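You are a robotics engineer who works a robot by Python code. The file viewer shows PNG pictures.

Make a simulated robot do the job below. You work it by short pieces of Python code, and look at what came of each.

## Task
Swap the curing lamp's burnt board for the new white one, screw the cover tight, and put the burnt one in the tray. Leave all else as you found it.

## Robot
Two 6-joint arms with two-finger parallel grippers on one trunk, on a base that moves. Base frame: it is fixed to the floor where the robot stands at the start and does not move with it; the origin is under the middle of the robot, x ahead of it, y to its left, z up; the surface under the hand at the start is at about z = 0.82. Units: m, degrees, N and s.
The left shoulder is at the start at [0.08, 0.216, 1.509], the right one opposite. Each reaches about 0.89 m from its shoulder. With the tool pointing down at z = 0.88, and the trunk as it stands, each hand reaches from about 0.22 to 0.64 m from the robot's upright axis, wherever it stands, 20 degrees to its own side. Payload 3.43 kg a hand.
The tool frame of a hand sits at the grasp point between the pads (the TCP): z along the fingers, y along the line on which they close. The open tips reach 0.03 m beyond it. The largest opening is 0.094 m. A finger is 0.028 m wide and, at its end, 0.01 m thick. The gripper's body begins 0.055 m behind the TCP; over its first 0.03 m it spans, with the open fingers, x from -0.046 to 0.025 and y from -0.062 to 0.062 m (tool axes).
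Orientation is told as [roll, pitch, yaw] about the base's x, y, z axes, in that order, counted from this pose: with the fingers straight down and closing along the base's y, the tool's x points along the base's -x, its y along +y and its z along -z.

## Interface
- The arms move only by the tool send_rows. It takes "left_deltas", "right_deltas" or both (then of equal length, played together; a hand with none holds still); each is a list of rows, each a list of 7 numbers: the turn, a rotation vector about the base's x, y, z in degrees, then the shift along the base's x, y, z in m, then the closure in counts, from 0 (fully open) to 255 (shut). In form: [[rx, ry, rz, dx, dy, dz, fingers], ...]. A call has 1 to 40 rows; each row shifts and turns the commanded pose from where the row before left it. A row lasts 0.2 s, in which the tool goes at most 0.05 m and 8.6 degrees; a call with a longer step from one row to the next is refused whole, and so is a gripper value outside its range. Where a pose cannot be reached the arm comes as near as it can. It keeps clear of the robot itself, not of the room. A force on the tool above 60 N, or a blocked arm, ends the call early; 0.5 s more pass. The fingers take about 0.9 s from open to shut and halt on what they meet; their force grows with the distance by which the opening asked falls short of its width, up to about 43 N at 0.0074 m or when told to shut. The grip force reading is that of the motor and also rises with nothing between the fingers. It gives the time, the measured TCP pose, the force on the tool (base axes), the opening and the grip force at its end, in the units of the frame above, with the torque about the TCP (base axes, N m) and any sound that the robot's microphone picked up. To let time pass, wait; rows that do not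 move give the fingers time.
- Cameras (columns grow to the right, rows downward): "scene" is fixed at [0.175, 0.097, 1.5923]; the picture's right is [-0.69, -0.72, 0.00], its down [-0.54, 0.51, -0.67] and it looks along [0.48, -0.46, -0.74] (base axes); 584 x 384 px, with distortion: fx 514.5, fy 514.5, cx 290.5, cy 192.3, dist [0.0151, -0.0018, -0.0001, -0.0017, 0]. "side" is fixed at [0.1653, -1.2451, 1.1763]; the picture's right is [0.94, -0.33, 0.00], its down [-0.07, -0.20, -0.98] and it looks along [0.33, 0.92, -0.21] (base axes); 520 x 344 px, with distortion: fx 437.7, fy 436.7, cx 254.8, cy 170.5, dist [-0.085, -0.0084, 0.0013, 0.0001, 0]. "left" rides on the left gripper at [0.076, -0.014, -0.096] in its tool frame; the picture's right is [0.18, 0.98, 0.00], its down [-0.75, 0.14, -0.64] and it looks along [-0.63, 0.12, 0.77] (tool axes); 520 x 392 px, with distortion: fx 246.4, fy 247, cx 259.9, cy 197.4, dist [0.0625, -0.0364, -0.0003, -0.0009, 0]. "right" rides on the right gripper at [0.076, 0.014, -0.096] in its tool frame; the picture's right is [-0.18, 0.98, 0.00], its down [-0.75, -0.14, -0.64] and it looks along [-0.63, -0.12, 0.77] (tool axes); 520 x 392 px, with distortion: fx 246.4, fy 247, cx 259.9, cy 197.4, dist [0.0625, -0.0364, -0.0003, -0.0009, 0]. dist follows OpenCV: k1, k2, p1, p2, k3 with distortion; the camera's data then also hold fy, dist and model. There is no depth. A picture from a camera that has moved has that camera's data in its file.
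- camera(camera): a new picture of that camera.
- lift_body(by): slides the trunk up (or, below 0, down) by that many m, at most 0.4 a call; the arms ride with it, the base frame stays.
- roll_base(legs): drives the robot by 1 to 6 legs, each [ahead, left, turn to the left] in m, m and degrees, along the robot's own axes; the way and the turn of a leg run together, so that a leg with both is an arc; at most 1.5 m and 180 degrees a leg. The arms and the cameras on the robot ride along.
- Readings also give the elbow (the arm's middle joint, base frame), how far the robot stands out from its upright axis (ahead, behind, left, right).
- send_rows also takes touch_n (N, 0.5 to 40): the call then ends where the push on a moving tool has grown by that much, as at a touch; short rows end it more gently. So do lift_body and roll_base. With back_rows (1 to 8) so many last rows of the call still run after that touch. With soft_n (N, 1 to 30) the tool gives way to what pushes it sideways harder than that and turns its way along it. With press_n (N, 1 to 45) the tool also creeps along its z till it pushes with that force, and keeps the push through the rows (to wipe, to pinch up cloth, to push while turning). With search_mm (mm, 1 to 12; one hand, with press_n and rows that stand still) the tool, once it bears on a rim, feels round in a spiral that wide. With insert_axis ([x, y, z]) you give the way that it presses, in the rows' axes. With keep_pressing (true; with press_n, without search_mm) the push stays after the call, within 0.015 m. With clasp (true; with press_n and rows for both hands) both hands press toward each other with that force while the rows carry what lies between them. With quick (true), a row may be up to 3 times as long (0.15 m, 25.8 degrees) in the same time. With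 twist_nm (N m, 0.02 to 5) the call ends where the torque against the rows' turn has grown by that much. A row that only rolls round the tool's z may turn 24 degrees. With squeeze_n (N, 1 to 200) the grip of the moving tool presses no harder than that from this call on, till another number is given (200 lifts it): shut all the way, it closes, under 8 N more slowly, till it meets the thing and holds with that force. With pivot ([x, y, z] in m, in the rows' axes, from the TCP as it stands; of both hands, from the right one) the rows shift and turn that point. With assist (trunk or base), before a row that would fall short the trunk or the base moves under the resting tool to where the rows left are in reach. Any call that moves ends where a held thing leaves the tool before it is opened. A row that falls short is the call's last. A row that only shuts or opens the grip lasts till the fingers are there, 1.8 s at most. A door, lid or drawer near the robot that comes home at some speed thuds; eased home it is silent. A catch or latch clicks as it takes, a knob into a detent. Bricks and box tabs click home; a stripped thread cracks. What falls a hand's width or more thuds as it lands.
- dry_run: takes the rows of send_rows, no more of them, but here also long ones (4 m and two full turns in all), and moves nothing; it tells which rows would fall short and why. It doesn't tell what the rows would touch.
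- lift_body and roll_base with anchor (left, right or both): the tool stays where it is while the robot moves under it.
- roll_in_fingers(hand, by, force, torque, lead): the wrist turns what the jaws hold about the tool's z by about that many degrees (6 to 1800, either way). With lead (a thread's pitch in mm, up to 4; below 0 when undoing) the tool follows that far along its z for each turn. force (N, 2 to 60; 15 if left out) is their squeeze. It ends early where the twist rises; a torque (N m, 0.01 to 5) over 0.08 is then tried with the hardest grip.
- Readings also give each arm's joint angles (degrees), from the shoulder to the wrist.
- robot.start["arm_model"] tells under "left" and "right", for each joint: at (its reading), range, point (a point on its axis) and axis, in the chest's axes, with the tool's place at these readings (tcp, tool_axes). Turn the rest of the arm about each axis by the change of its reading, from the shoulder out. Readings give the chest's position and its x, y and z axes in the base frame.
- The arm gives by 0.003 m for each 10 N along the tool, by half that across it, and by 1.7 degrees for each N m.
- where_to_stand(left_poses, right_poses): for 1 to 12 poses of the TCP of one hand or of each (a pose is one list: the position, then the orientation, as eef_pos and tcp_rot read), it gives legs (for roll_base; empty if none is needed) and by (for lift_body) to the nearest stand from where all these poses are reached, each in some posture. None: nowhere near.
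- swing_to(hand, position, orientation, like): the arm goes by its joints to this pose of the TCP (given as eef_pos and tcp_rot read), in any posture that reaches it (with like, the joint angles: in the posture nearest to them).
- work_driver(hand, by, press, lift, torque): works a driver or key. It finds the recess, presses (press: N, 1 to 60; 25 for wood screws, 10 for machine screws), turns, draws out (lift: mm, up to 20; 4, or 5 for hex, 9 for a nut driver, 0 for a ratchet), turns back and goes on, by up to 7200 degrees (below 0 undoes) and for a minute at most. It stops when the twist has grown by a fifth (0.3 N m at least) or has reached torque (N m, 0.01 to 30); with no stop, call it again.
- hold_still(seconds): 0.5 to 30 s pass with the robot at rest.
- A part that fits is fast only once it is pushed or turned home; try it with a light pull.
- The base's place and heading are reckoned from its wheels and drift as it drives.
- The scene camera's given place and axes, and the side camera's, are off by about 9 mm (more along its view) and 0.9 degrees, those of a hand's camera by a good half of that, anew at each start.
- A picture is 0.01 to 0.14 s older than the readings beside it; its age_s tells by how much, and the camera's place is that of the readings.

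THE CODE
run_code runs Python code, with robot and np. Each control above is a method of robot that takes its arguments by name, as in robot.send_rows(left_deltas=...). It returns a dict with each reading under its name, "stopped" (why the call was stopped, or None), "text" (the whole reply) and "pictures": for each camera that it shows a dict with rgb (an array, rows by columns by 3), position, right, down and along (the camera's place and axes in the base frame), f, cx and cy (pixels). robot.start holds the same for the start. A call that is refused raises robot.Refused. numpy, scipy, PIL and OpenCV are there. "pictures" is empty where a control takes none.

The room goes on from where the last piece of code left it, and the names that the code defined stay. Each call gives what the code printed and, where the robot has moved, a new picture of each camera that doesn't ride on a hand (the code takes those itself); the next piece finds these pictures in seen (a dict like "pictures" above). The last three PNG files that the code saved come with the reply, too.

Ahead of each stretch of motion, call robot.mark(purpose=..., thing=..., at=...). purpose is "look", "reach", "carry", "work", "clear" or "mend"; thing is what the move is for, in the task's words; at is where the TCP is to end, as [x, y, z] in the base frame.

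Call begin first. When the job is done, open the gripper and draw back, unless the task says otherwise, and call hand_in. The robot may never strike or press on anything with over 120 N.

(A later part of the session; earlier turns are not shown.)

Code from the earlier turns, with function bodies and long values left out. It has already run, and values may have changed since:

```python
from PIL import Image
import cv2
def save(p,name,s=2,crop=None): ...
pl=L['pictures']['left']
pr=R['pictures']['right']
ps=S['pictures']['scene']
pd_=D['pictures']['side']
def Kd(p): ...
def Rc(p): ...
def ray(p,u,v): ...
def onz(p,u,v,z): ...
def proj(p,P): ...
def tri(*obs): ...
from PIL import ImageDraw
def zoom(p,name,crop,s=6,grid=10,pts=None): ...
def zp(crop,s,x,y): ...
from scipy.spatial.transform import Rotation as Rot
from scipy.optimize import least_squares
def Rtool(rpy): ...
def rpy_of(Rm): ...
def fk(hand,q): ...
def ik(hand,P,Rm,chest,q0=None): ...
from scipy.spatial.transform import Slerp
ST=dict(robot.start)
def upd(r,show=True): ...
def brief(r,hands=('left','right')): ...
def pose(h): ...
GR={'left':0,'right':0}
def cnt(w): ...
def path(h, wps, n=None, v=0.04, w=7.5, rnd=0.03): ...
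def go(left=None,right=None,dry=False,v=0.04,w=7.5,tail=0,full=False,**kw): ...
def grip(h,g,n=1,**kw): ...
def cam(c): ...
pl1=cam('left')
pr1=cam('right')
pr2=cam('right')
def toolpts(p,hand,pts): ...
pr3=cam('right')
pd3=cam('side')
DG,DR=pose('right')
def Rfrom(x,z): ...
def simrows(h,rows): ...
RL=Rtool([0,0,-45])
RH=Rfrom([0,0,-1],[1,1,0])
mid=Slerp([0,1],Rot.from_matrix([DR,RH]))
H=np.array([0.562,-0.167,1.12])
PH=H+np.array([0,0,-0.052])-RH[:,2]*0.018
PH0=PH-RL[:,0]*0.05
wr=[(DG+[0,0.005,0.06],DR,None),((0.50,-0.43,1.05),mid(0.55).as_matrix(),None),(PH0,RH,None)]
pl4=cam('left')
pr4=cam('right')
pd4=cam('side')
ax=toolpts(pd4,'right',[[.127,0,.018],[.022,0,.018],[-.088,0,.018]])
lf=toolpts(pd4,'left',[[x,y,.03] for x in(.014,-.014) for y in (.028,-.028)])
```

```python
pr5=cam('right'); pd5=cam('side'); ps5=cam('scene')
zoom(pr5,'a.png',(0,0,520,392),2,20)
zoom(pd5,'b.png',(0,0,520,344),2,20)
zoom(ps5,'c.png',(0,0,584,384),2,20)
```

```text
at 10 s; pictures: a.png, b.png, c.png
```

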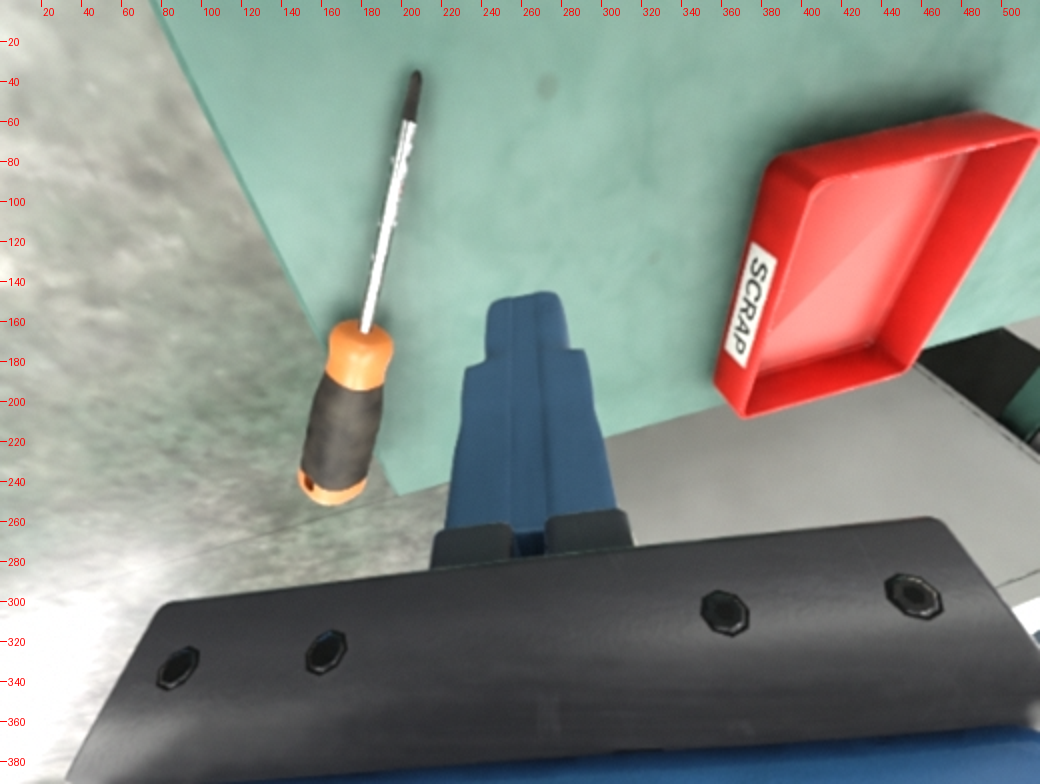

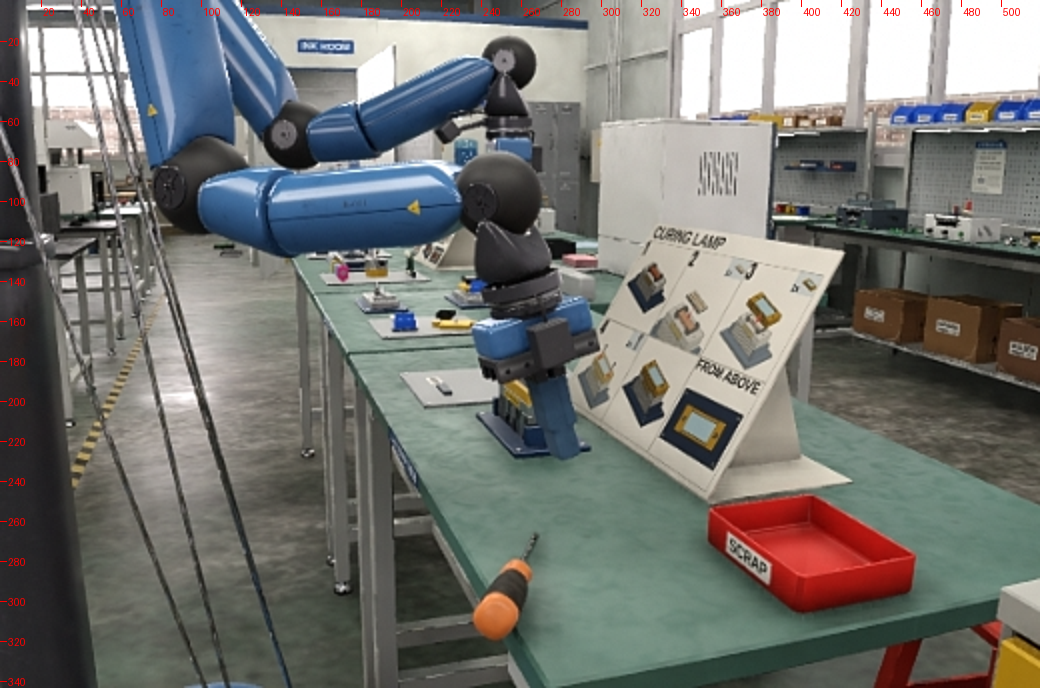

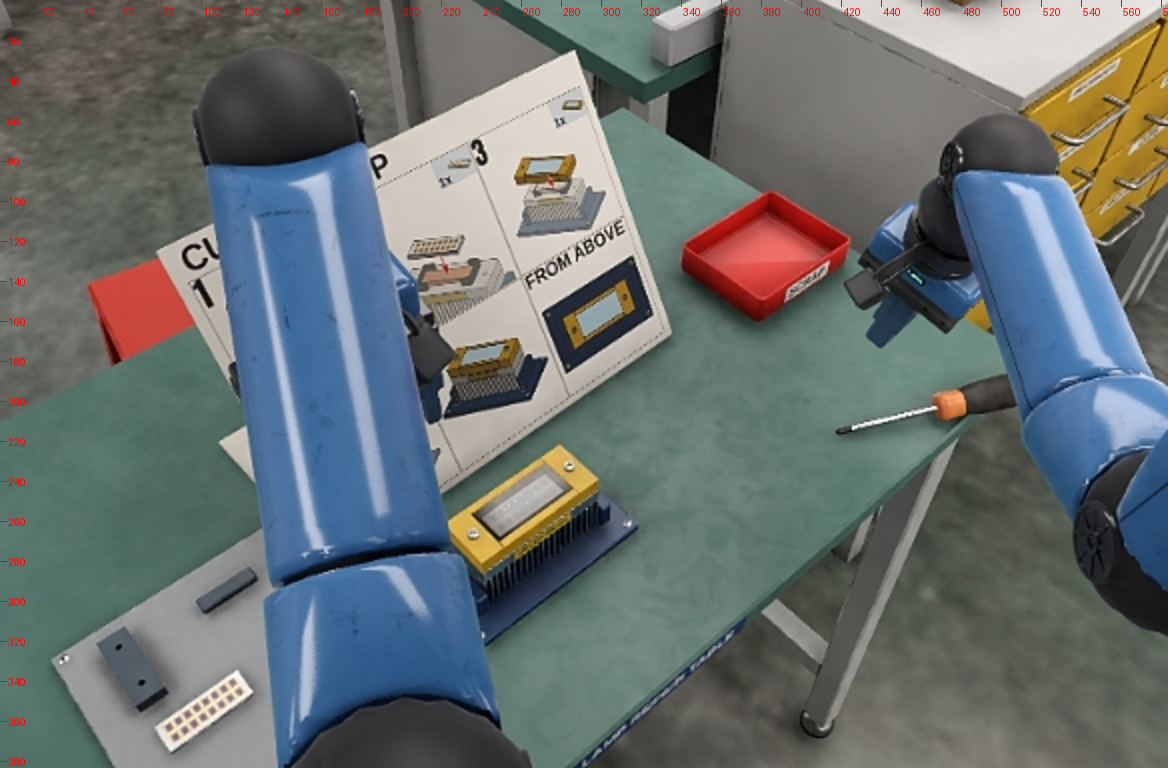

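```python
print(ST['text'])
zoom(pr5,'a.png',(120,25,260,260),5,10)
zoom(pd5,'b.png',(215,250,305,335),10,10)
zoom(ps5,'c.png',(405,170,520,235),10,10)
```

```text
t: 9.9
left_eef_pos: [0.571, -0.0864, 1.0987]
left_tcp_rot: [0.0, 0.1, -8.8]
left_force: [0.0, 0.2, -0.5]
left_torque: [0.01, 0.03, 0.01]
left_width: 0.0869
left_gripper_force: 0.1
left_joint angles: [-28.3, 28.8, 0.0, 85.2, -0.1, -114.2, 19.5]
left_elbow: [0.3033, 0.0574, 1.2063]
right_eef_pos: [0.4542, -0.5577, 0.9487]
right_tcp_rot: [13.8, -6.3, -88.9]
right_force: [0.2, -0.3, -0.4]
right_torque: [0.03, 0.0, -0.01]
right_width: 0.0
right_gripper_force: 34.0
right_joint angles: [42.6, 4.7, 0.0, 91.1, 5.2, -81.6, 45.3]
right_elbow: [0.1688, -0.3215, 1.1518]
left joints allow a turn about the tool's z of: [190.0, -150.0]
right joints allow a turn about the tool's z of: [120.0, -210.0]
trunk travel left (down, up): [-0.84, 0.0]
robot x, y, heading: [0.0391, -0.0586, 0.3]
stands out: [0.583, 0.373, 0.353, 0.539]
chest position: [0.0401, -0.0594, 1.5088]
chest axes: [[1.0, 0.0007, 0.0002], [-0.0007, 1.0, -0.0003], [-0.0002, 0.0003, 1.0]]
stopped in row 6 (right hand): the held thing left the tool; the commanded pose is now the measured one
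at 10 s; pictures: a.png, b.png, c.png
```

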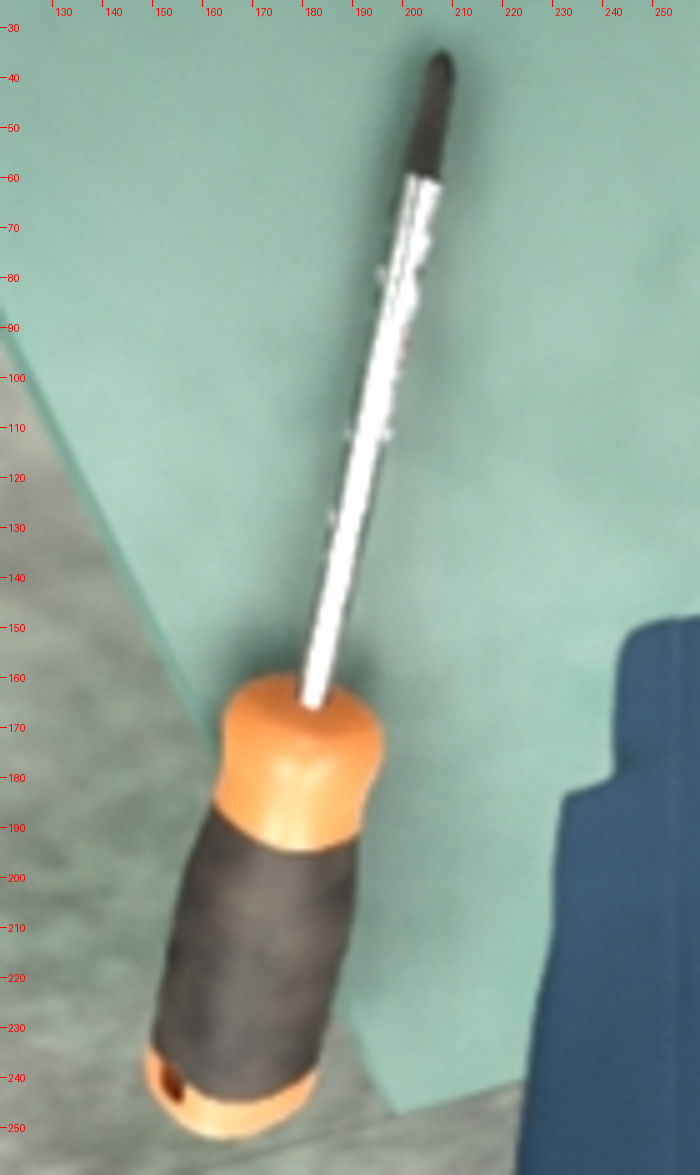

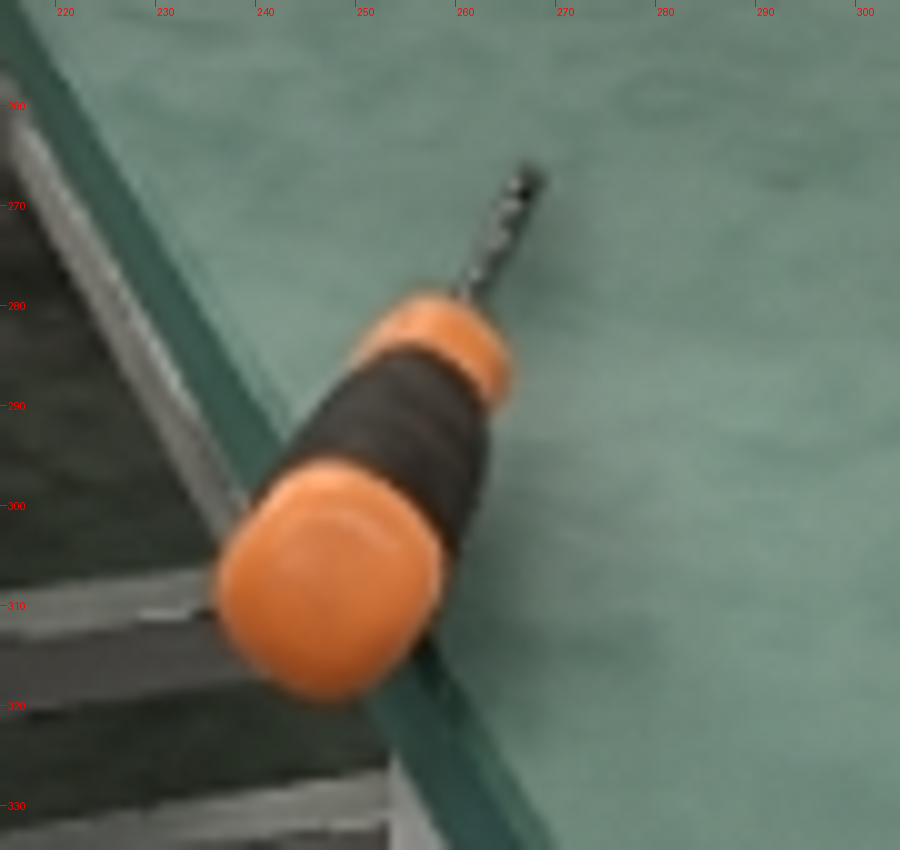

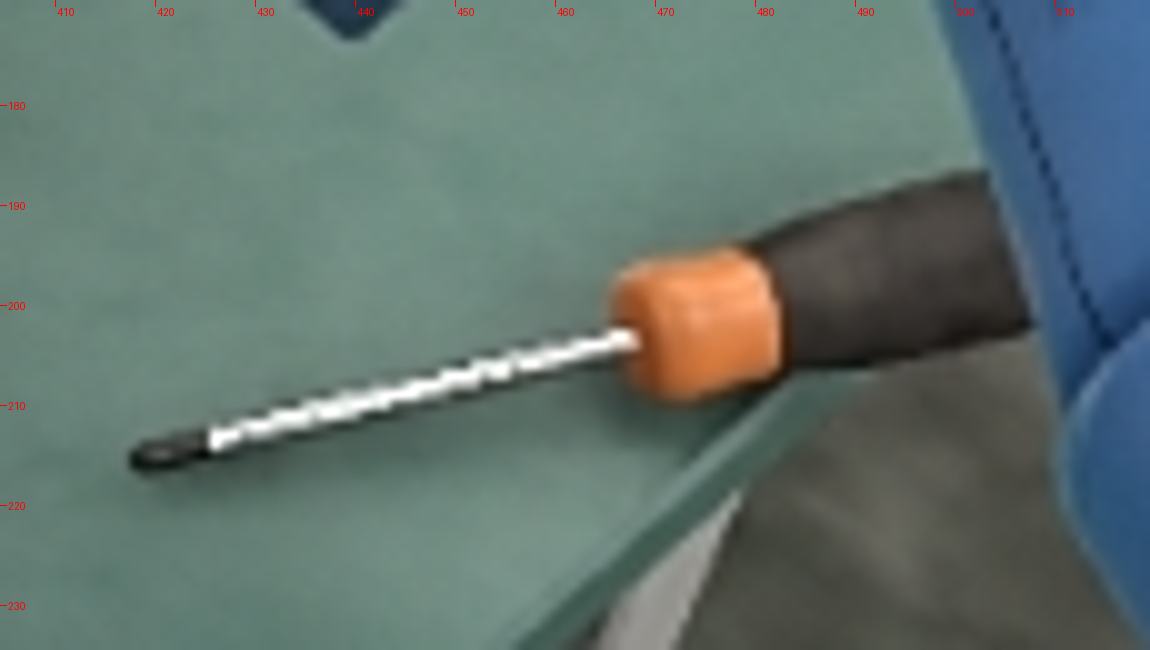

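```python
zoom(pl4,'a.png',(60,0,240,100),7,10)
zoom(pl4,'b.png',(260,80,410,180),8,10)
zoom(pr1,'c.png',(380,40,520,155),8,10)
```

```text
at 10 s; pictures: a.png, b.png, c.png
```

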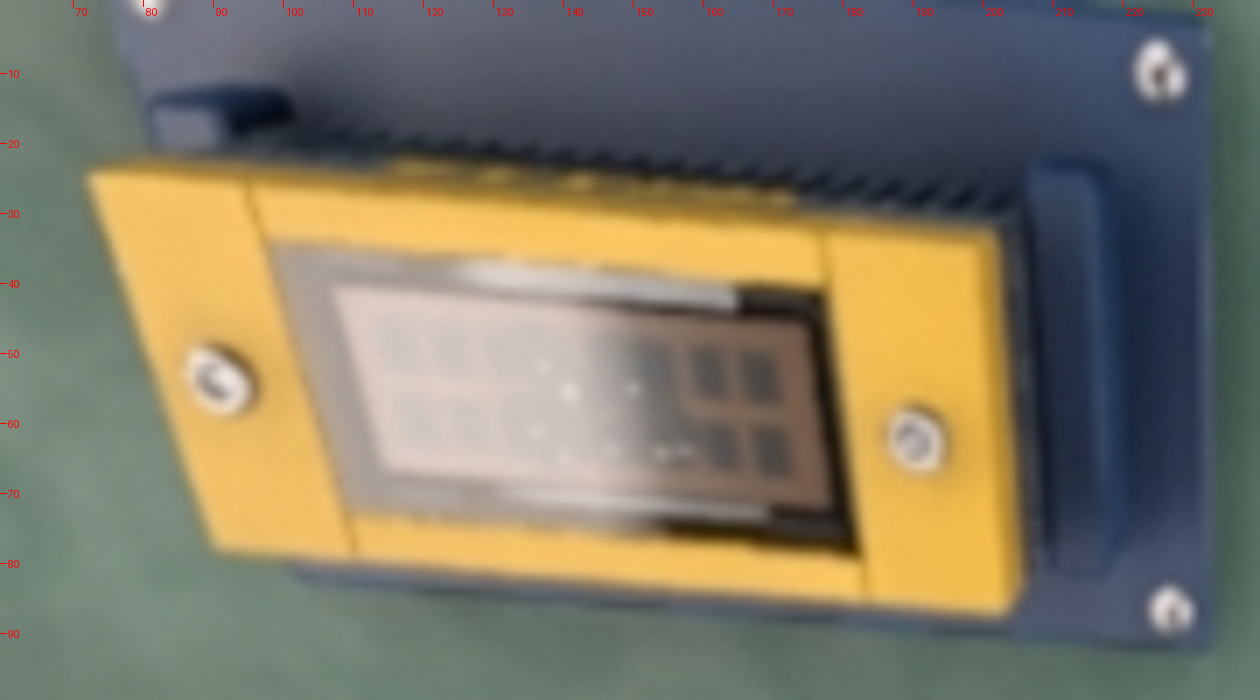

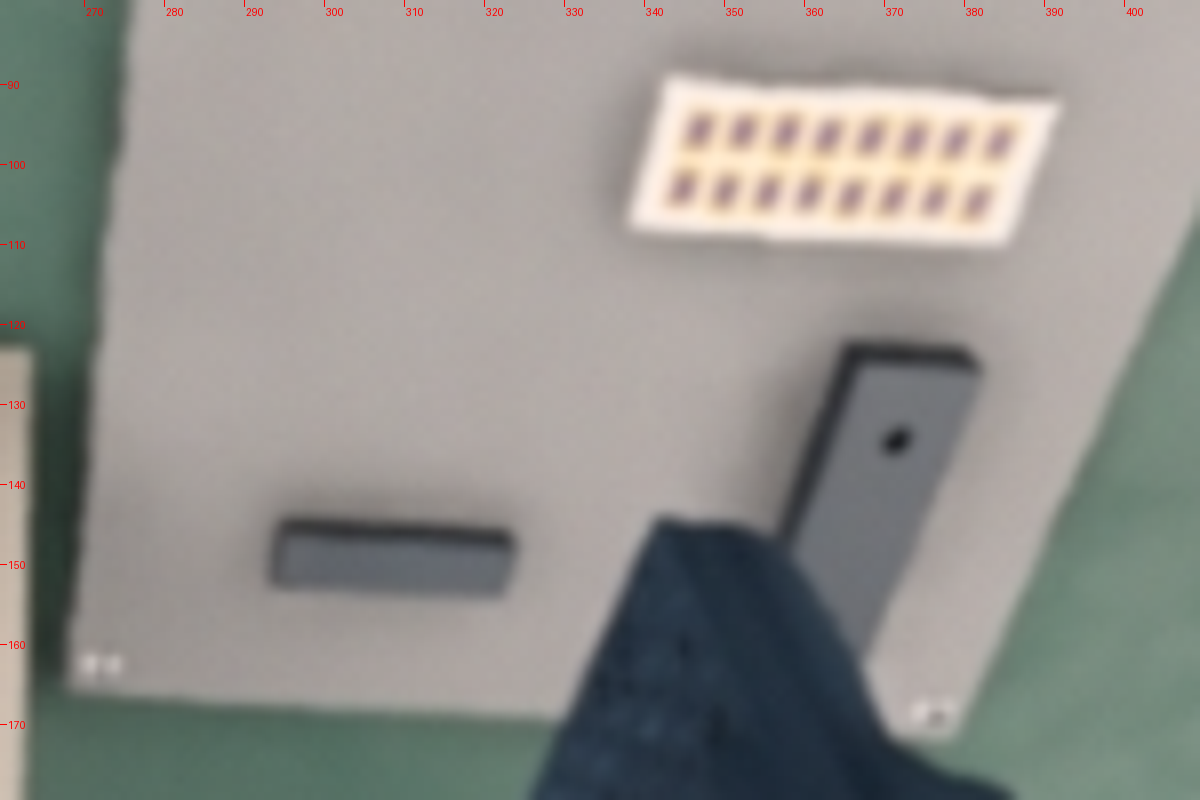

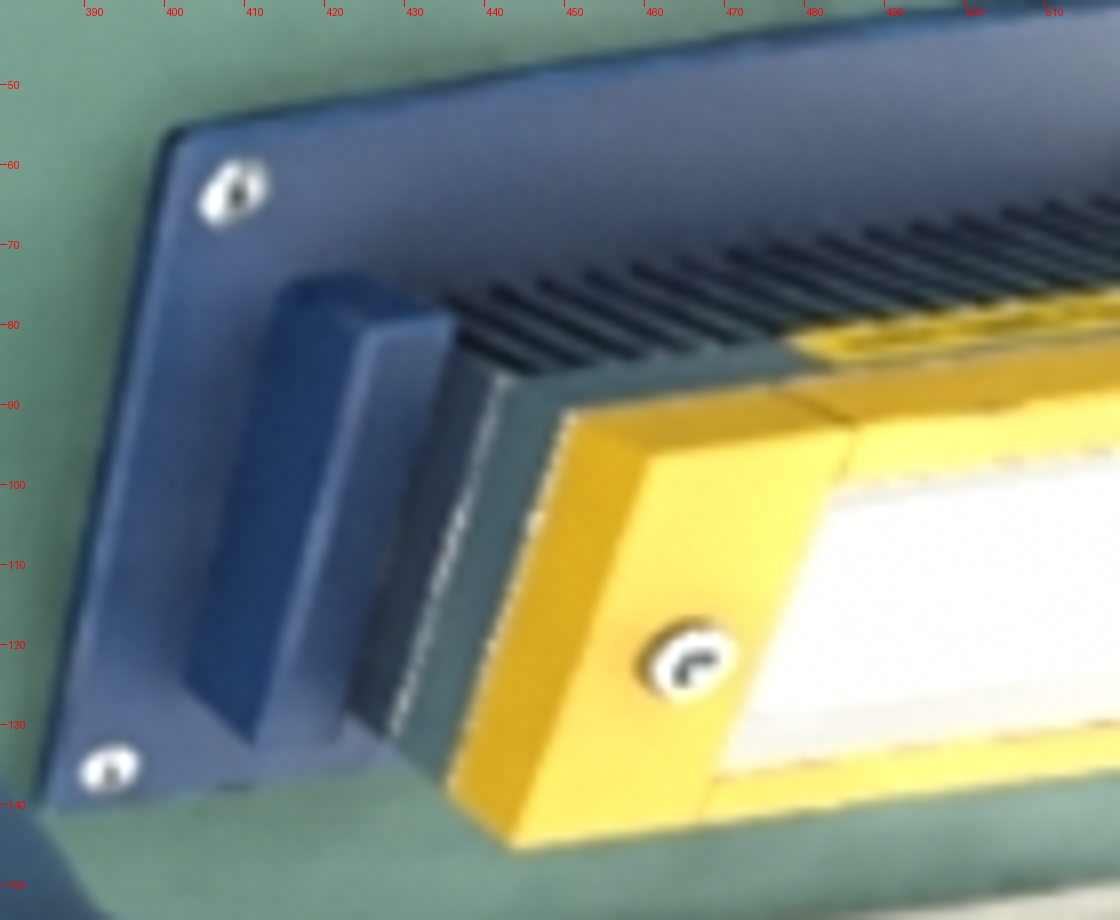

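```python
zoom(pr5,'a.png',(260,30,520,220),4,10)
zoom(pd_,'b.png',(195,175,305,235),11,10)
zoom(ps5,'c.png',(20,270,140,384),8,10)
```

```text
at 10 s; pictures: a.png, b.png, c.png
```

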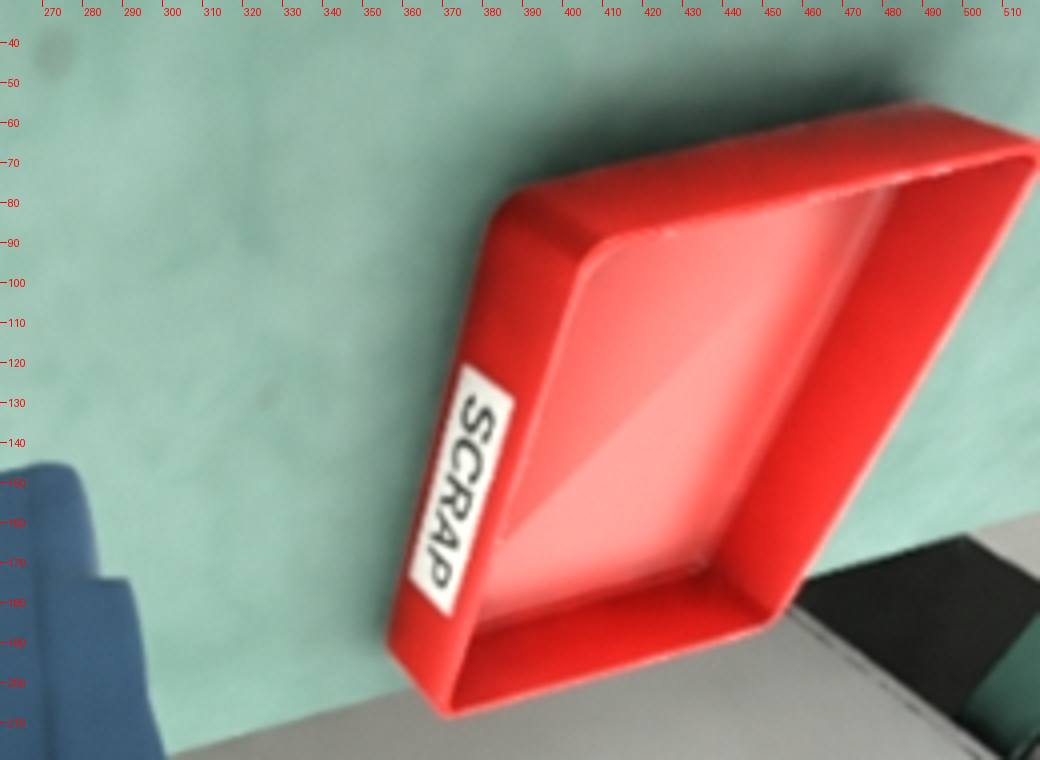

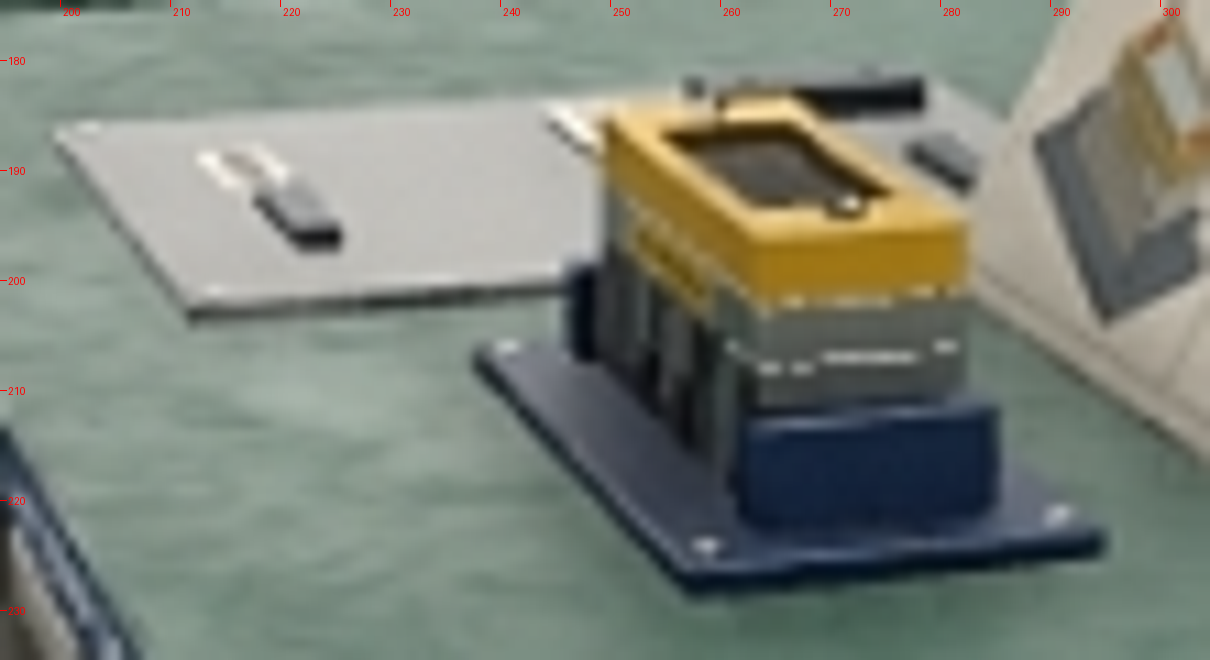

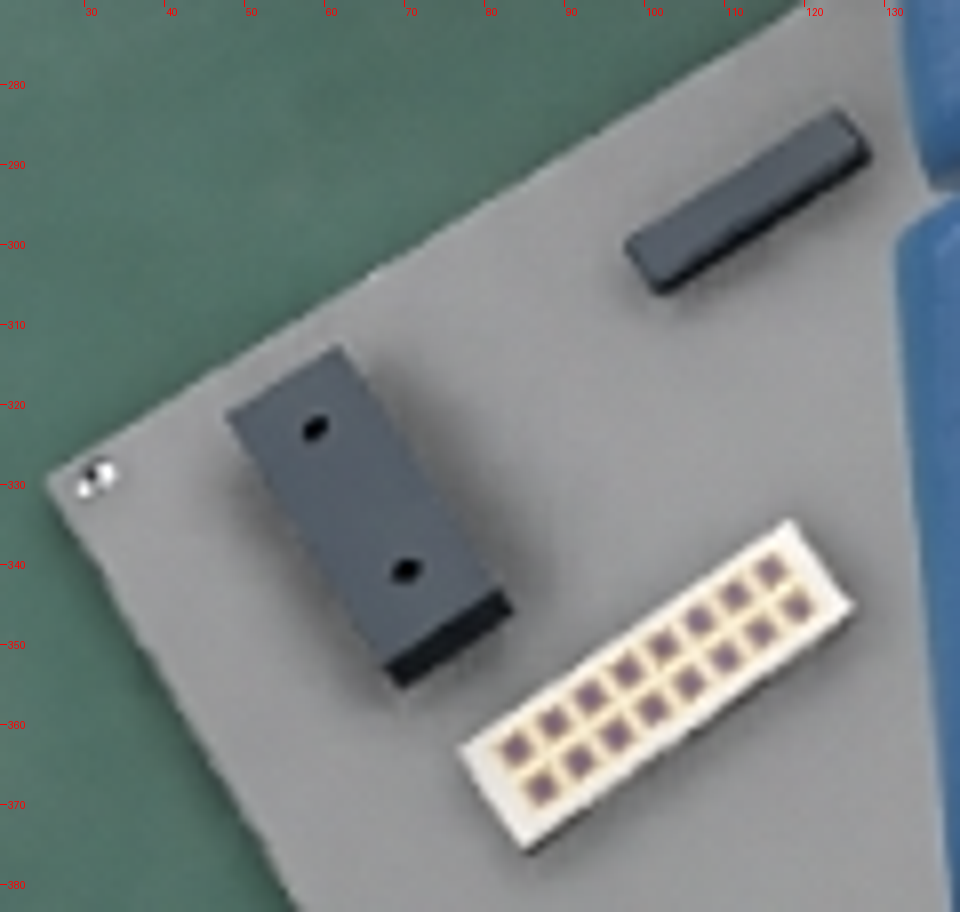

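```python
IM={'pl':pl,'pr':pr,'ps':ps,'pd':pd_,'pl1':pl1,'pr1':pr1,'pr2':pr2,'pr3':pr3,'pl4':pl4,'pr5':pr5}
pl['name']='left';pr['name']='right';ps['name']='scene';pd_['name']='side'
OBS=[]; FIX={}
def add(im,crop,s,sig=0.5,**pts):
    for k,(x,y) in pts.items():
        OBS[:]=[o for o in OBS if not(o[0]==im and o[1]==k)]
        OBS.append((im,k,np.array(zp(crop,s,x,y)),sig))
add('ps',(195,210),8,sL=(333,453),sR=(717,181),pNL=(362,857),pFL=(119,593),pNR=(951,413),cNL=(368,575),cFL=(216,415),cFR=(680,96),cNR=(835,238))
add('pl',(0,0),7,sL=(800,531),sR=(67,369),pNL=(1134,203),pFL=(1150,698),cNL=(864,362),cFL=(903,703),cFR=(64,522))
add('pr',(325,70),6,sL=(977,523),pNL=(990,133),pNR=(122,263),pFR=(96,603),cNL=(1092,378),cFL=(975,620))
add('pl1',(40,0),7,sL=(939,303),sR=(152,105),pFL=(1203,538),cFL=(1021,508),cFR=(126,291),cNL=(1029,100))
add('pl4',(60,0),7,sL=(915,439),sR=(217,380),pNL=(1160,71),pFL=(1170,609),cNL=(976,238),cFL=(1008,615),cFR=(216,547),cNR=(87,178))
add('pr1',(380,40),8,sR=(694,665),pNR=(234,191),pFR=(110,770),cNR=(650,457),cFR=(511,850))
add('pd',(195,175),11,sR=(848,201),pNR=(707,545),pFR=(1059,514),pNL=(508,346),cNR=(752,238),cFR=(968,220),cNL=(601,110),cFL=(790,99))
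add('ps',(20,270),8,h1=(406,571),h2=(315,428),kFL=(95,478),lFL=(515,749),lNL=(541,789),lFR=(771,570),lNR=(798,607))
add('pl',(200,0),5,h1=(510,821),h2=(473,915),kFL=(539,972),kFR=(54,883),lFL=(555,695),lNL=(567,666),lFR=(391,663),lNR=(399,633))
add('pl4',(260,80),8,h1=(896,440),kFL=(934,713),kFR=(101,664),lFL=(977,202),lNL=(999,142),lFR=(683,189),lNR=(700,131))
add('pr',(0,60),6,0.8,tip0=(1090,241),root0=(527,227),blk0=(1007,241),spC=(970,432))
add('pr1',(0,5),5,0.8,tip0=(1116,214),root0=(597,192),blk0=(1042,212))
add('pr1',(0,0),2,0.8,spC=(394,181),spA=(606,75),spB=(546,221))
add('pr',(0,0),2,0.8,spA=(502,184),spB=(465,297),spD=(81,117))
add('pr2',(170,80),6,0.8,root0=(538,118),spD=(350,449),tc=(538,992))
add('ps',(330,85),6,0.7,tip0=(445,812),root0=(696,676),blk0=(486,788),spC=(438,691),spB=(175,760),spD=(862,716),t1=(373,400),t2=(378,370),t3=(510,271),t4=(504,303))
add('pd',(240,230),5,0.7,tip0=(142,147),t1=(615,224),t2=(617,179),t3=(728,261),t4=(724,313))
add('pr5',(260,30),4,0.7,spC=(54,54),t1=(465,364),t2=(514,400),t3=(449,616),t4=(409,577))
add('pr5',(120,25),5,0.7,tip1=(444,50),blk1=(424,179),root1=(312,703),tc=(399,1113))
add('ps',(405,170),10,0.6,tip1=(129,461),blk1=(209,440),root1=(634,337))
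add('pd',(215,250),10,0.7,tip1=(533,167))
# fingertip middles seen by the fixed cameras and by the hand's own camera
w=0.0613/2
FIX['f2a']=toolpts(pr2,'right',[[-.014,0,.03]])[0]; add('pd',(230,170),6,0.8,f2a=((169+426)/2,(527+515)/2))
FIX['f2b']=toolpts(pr2,'right',[[.014,w+.001,.03]])[0]; add('ps',(330,85),6,0.8,f2b=(684,490)); add('pr2',(170,80),6,2,f2b=(902,345))
FIX['f2c']=toolpts(pr2,'right',[[.014,-w-.001,.03]])[0]; add('pr2',(170,80),6,2,f2c=(211,466))
FIX['f2d']=toolpts(pr2,'right',[[-.014,-w-.001,.03]])[0]; add('pr2',(170,80),6,2,f2d=(294,682))
CN=['left','right','scene','side']; COR={c:np.zeros(6) for c in CN}; PT={}
TABLE=['spA','spB','spC','spD','tc']
def corr(p,c=None,extra=None):
    c=COR[p['name']] if c is None else c
    Rm=Rc(p); o=np.array(p['position'])+Rm@c[:3]; Rm=Rm@Rot.from_rotvec(c[3:]).as_matrix()
    if extra is not None: o=o+extra[:3]; Rm=Rot.from_rotvec(extra[3:]).as_matrix()@Rm
    q=dict(p); q.update(position=o,right=Rm[:,0],down=Rm[:,1],along=Rm[:,2]); return q
def BA(show=True):
    names=sorted({o[1] for o in OBS if o[1] not in FIX and sum(b[1]==o[1] for b in OBS)>1})
    obs=[o for o in OBS if o[1] in FIX or o[1] in names]
    ims=sorted({o[0] for o in obs}); hi=[i for i in ims if IM[i]['name'] in('left','right')]
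    X0=[tri(*[(corr(IM[o[0]]),*o[2]) for o in obs if o[1]==n])[0] for n in names]
    x0=np.r_[np.concatenate([COR[c] for c in CN]),np.zeros(6*len(hi)),np.zeros(3),0.82,np.ravel(X0)]
    k=24+6*len(hi)
    def f(x,det=False):
        C={c:x[6*i:6*i+6] for i,c in enumerate(CN)}; E={n:x[24+6*i:30+6*i] for i,n in enumerate(hi)}
        b=x[k:k+3]; zt=x[k+3]; P=dict(zip(names,x[k+4:].reshape(-1,3))); P.update(FIX); r=[];dd=[]
        for im in ims:
            e=E.get(im)
            if im in('pl','pr'):
                o=IM[im]['position']; e=e+np.array([b[0]-b[2]*o[1],b[1]+b[2]*o[0],0,0,0,b[2]])
            q=corr(IM[im],C[IM[im]['name']],e); oo=[o for o in obs if o[0]==im]
            d=proj(q,[P[o[1]] for o in oo])-np.array([o[2] for o in oo])
            r.append((d/np.array([o[3] for o in oo])[:,None]).ravel()); dd+=[(im,o[1],di.round(1)) for o,di in zip(oo,d) if np.linalg.norm(di)>2*o[3]]
        for c in CN:
            s=1 if c in('scene','side') else .55
            r+=[C[c][:3]/(s*np.array([.005,.005,.008])),C[c][3:]/(s*np.radians(.55))]
        for n in hi:
            s=2 if n in('pl1','pr1') else 1
            r+=[E[n][:3]/.0006/s,E[n][3:]/np.radians(.1)/s]
        r+=[b/np.array([.003,.003,.005]),[(zt-.82)/.004],[(P[n][2]-zt)/.0003 for n in TABLE if n in P]]
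        if det: return C,E,b,zt,P,dd
        return np.concatenate(r)
    s=least_squares(f,x0,x_scale=1e-3,loss='soft_l1',f_scale=2)
    C,E,b,zt,P,dd=f(s.x,True); COR.update(C); PT.update(P); BA.E=E
    if show:
        for c in CN: print(c,(C[c][:3]*1000).round(1),np.degrees(C[c][3:]).round(2))
        print('base',b.round(4),'table',round(zt,4),'rms',np.sqrt(np.mean(s.fun**2))); print(dd)
        print({n:P[n].round(4).tolist() for n in names})
BA()
print(np.linalg.norm(PT['tip0']-PT['root0']),np.linalg.norm(PT['tip1']-PT['root1']),np.linalg.norm(PT['sL']-PT['sR']))
q=corr(pr5)
print([onz(q,*zp((120,25),5,*xy),.82).round(4) for xy in[(8,320),(215,735),(399,1113)]])
```

```text
left [1.1 3.7 3. ] [-0.32 -0.11 -0.09]
right [-2.4 -3.   3.6] [0.1  0.22 0.02]
scene [0.2 5.5 1.6] [ 0.06  0.18 -0.25]
side [ 3.9 -0.9  1.1] [ 0.12 -0.01 -0.42]
base [-0.0009 -0.0004  0.0008] table 0.8218 rms 0.40746036303646743
[('ps', 't2', array([ 0.4, -1.9]))]
{'blk0': [0.4621, -0.4983, 0.8308], 'blk1': [0.4479, -0.5263, 0.8271], 'cFL': [0.5886, -0.149, 0.8962], 'cFR': [0.5844, -0.2729, 0.8957], 'cNL': [0.5386, -0.1475, 0.8954], 'cNR': [0.5351, -0.271, 0.8952], 'h1': [0.668, 0.0908, 0.8377], 'h2': [0.7077, 0.0892, 0.8383], 'kFL': [0.7369, 0.1254, 0.8265], 'kFR': [0.7279, -0.0589, 0.8295], 'lFL': [0.6249, 0.0932, 0.8313], 'lFR': [0.6236, 0.0397, 0.8314], 'lNL': [0.6146, 0.0936, 0.8311], 'lNR': [0.6135, 0.0399, 0.8314], 'pFL': [0.6066, -0.1301, 0.8296], 'pFR': [0.6007, -0.2935, 0.8305], 'pNL': [0.5227, -0.1269, 0.8302], 'pNR': [0.5168, -0.2908, 0.8307], 'root0': [0.4429, -0.5841, 0.835], 'root1': [0.4032, -0.601, 0.8355], 'sL': [0.5634, -0.1592, 0.899], 'sR': [0.5599, -0.2609, 0.8991], 'spA': [0.4727, -0.4003, 0.8218], 'spB': [0.5416, -0.4418, 0.8217], 'spC': [0.5018, -0.5271, 0.8218], 'spD':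 [0.3986, -0.6197, 0.8218], 't1': [0.601, -0.615, 0.8293], 't2': [0.6015, -0.6151, 0.8479], 't3': [0.599, -0.686, 0.8482], 't4': [0.5984, -0.6867, 0.8291], 'tc': [0.3759, -0.7416, 0.8218], 'tip0': [0.466, -0.4841, 0.8261], 'tip1': [0.4554, -0.5125, 0.8243]}
0.10303846110315737 0.10342813125385975 0.10172876076473372
[array([ 0.3838, -0.5338,  0.82  ]), array([ 0.3808, -0.6125,  0.82  ]), array([ 0.3757, -0.7435,  0.82  ])]
at 10 s; pictures: none, as the robot has not moved
```

```python
GR['right']=255; GR['left']=cnt(0.0869)
axd=PT['tip1']-PT['root1']; axd/=np.linalg.norm(axd)
RG=Rfrom(axd,np.array([0,0,-1.])+axd*axd[2]); G=PT['root1']-0.048*axd-RG[:,2]*0.0145
print(G,rpy_of(RG))
robot.mark(purpose='mend',thing='screwdriver',at=G.round(4).tolist())
go(right=[(G-RG[:,2]*0.06,RG,cnt(0.062))],v=0.03)
pr6=cam('right'); IM['pr6']=pr6
zoom(pr6,'a.png',(170,0,370,260),4,10,proj(corr(pr6),[PT['root1']-s*axd for s in(-.03,0,.034,.062,.108)]))
```

```text
[ 0.37976357 -0.64077533  0.85513798] [   0.           -6.2100722  -120.53155511]
t 12.7 stopped: None
right eef_pos=[0.3842, -0.6331, 0.9154] tcp_rot=[0.1, -6.0, -120.6] force=[-0.5, -0.2, 0.2] torque=[0.02, 0.0, 0.03] width=0.0618 gripper_force=0.0 joint angles=[51.1, 13.4, 0.0, 75.0, -5.7, -86.3, 69.8]
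at 13 s; pictures: scene, side, a.png
```

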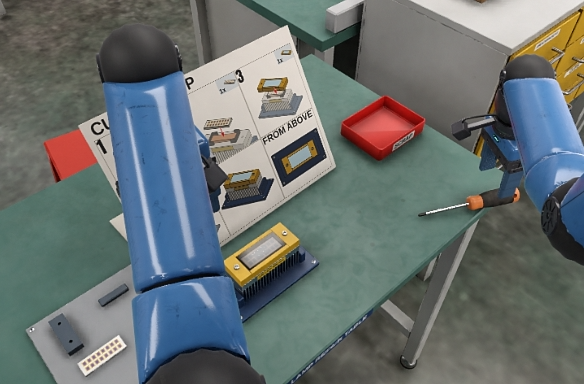

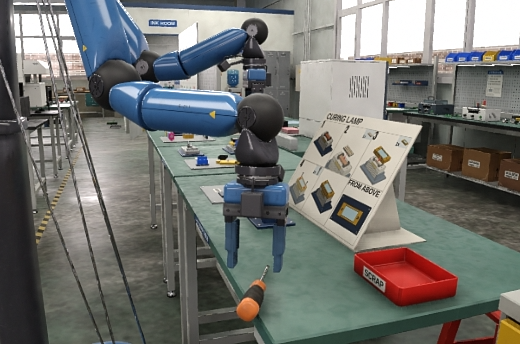

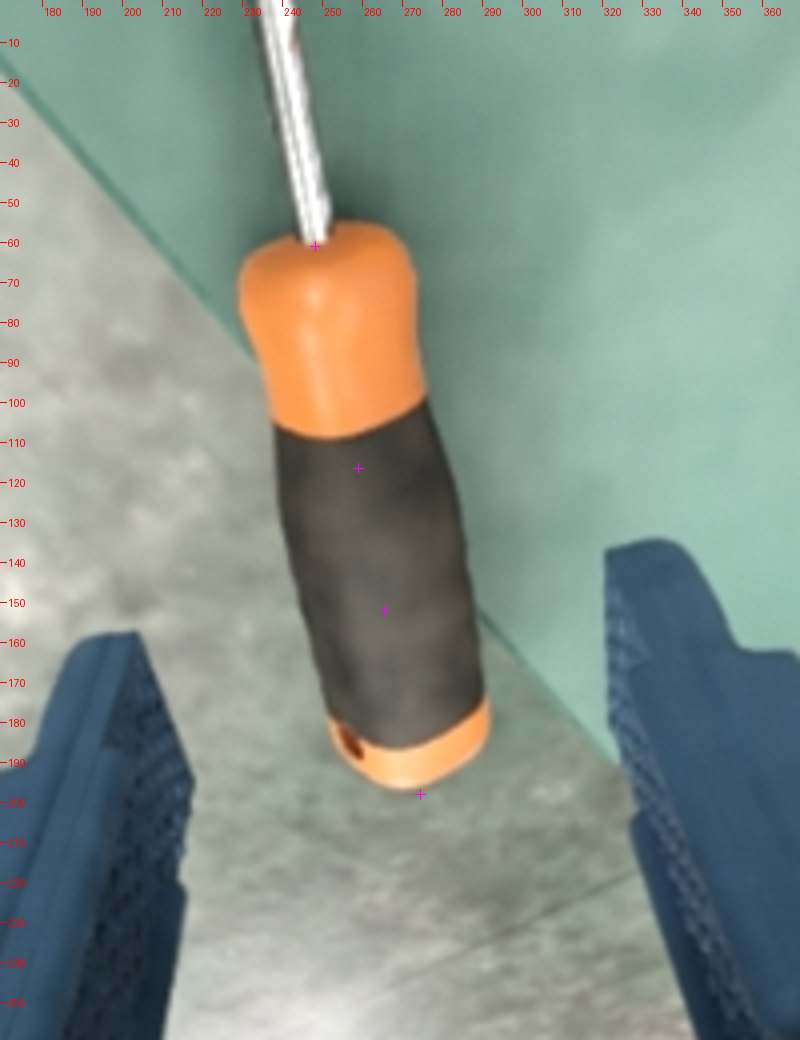

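```python
ps6=cam('scene'); pd6=cam('side')
# unroll the handle along its axis, from the scene camera and from the earlier right picture
def strip(p,root,ax):
    q=corr(p); v=root-q['position']; n=np.cross(ax,v); n/=np.linalg.norm(n)
    s,t=np.meshgrid(np.arange(-.01,.125,.000125),np.arange(-.025,.025,.000125))
    uv=proj(q,(root-s[...,None]*ax+t[...,None]*n).reshape(-1,3)).reshape(*s.shape,2).astype(np.float32)
    im=Image.fromarray(cv2.remap(np.asarray(p['rgb']).astype(np.uint8),uv[...,0],uv[...,1],cv2.INTER_CUBIC)); dr=ImageDraw.Draw(im)
    for k in range(0,121,10): dr.line([(k+10)*8,0,(k+10)*8,30],fill=(255,0,0)); dr.text(((k+10)*8+2,30),str(k),fill=(255,0,0))
    for k in range(-20,21,5): dr.line([0,(k+25)*8,20,(k+25)*8],fill=(255,0,0))
    print(np.degrees(np.arccos(abs(v@ax)/np.linalg.norm(v))))
    return np.asarray(im)
ax0=PT['tip0']-PT['root0']; ax0/=np.linalg.norm(ax0)
Image.fromarray(np.vstack([strip(ps6,PT['root1'],axd),strip(pr6,PT['root1'],axd),strip(pr1,PT['root0'],ax0)])).save('a.png')
print('first grip s',(PT['root0']-(DG+DR[:,2]*.016))@ax0)
```

```text
67.57661857382804
79.42507906149287
70.07392176372726
first grip s 0.022552272299082615
at 13 s; pictures: a.png
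```

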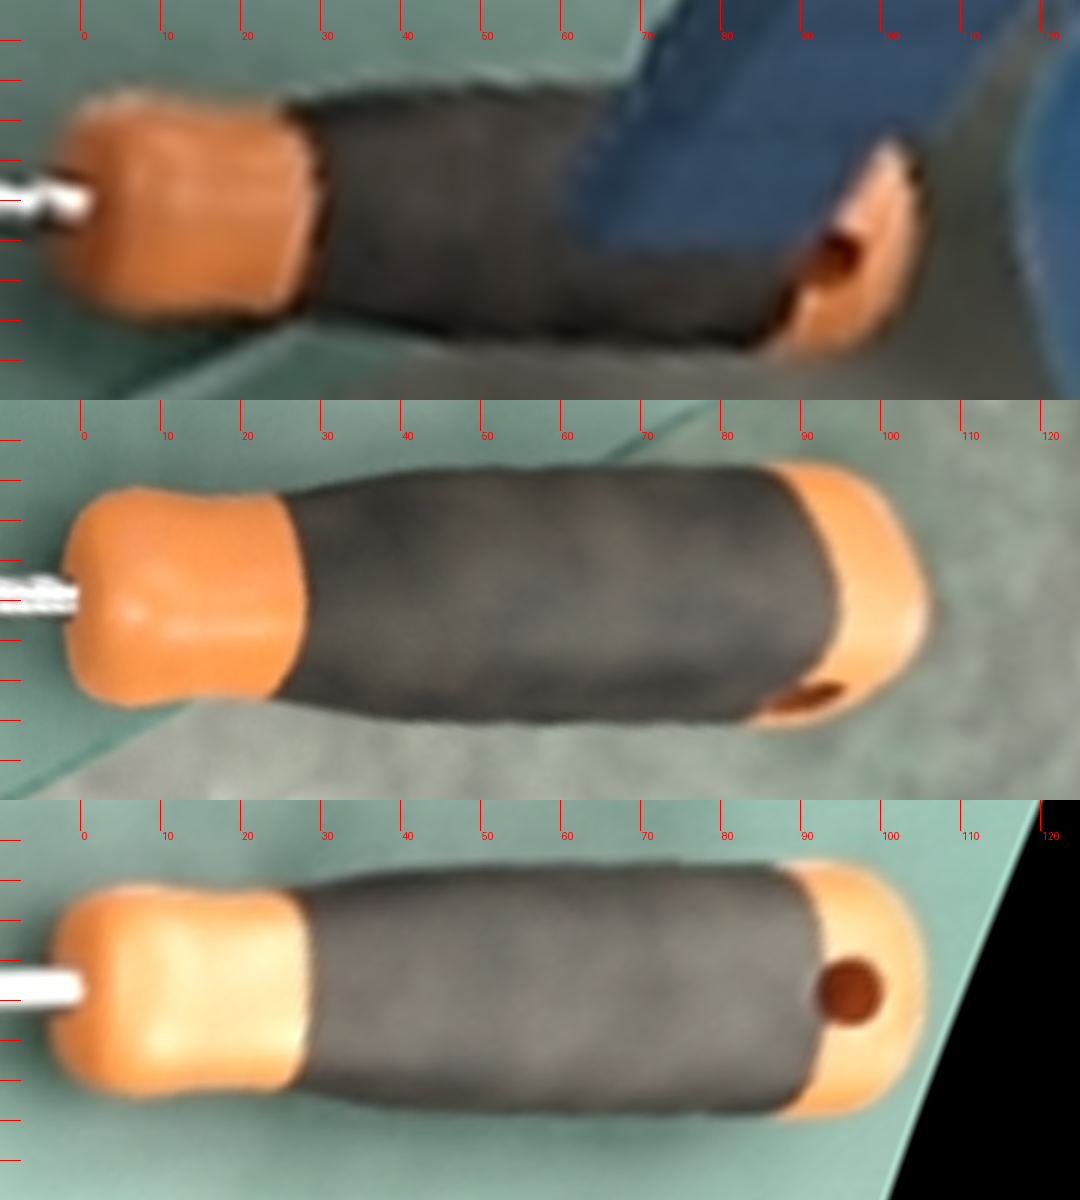

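```python
G=PT['root1']-0.043*axd-RG[:,2]*0.015
robot.mark(purpose='mend',thing='screwdriver',at=G.round(4).tolist())
go(right=[(G,RG,None)],v=0.02)
pr7=cam('right')
grip('right',255,squeeze_n=25)
pr8=cam('right')
grip('right',255,n=3)
pr9=cam('right'); pd9=cam('side')
Image.fromarray(np.hstack([np.asarray(p['rgb'])[0:300,170:360] for p in(pr7,pr8,pr9)]).astype(np.uint8)).resize((1425,750),Image.BICUBIC).save('a.png')
zoom(pd9,'b.png',(205,220,305,335),8,10)
```

```text
t 14.0 stopped: None
right eef_pos=[0.3819, -0.639, 0.8544] tcp_rot=[0.1, -6.0, -120.6] force=[0.1, 0.4, 0.2] torque=[0.0, 0.03, -0.02] width=0.0618 gripper_force=0.0 joint angles=[51.6, 16.7, 0.0, 59.1, -5.9, -73.6, 70.6]
t 16.3 stopped: None
left eef_pos=[0.5713, -0.0867, 1.0984] tcp_rot=[0.1, 0.2, -8.8] force=[0.0, -0.7, -0.6] torque=[0.02, 0.0, -0.02] width=0.0839 gripper_force=0.1 joint angles=[-28.3, 28.7, 0.0, 85.2, -0.1, -114.2, 19.4]
right eef_pos=[0.3819, -0.6385, 0.8543] tcp_rot=[0.0, -6.0, -120.6] force=[-0.5, 0.2, -0.5] torque=[-0.03, -0.02, -0.02] width=0.0331 gripper_force=25.0 joint angles=[51.6, 16.7, 0.0, 59.0, -6.0, -73.6, 70.7]
t 17.0 stopped: None
left eef_pos=[0.5714, -0.0868, 1.0984] tcp_rot=[0.1, 0.2, -8.8] force=[-0.5, -0.3, 0.5] torque=[0.0, -0.03, 0.0] width=0.0839 gripper_force=0.2 joint angles=[-28.3, 28.7, 0.0, 85.2, -0.1, -114.2, 19.4]
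right eef_pos=[0.3822, -0.6388, 0.8545] tcp_rot=[0.0, -6.0, -120.6] force=[-0.3, -0.8, 0.5] torque=[0.03, 0.02, -0.01] width=0.0331 gripper_force=24.4 joint angles=[51.5, 16.7, 0.0, 59.0, -6.0, -73.6, 70.7]
at 17 s; pictures: scene, side, a.png, b.png
```

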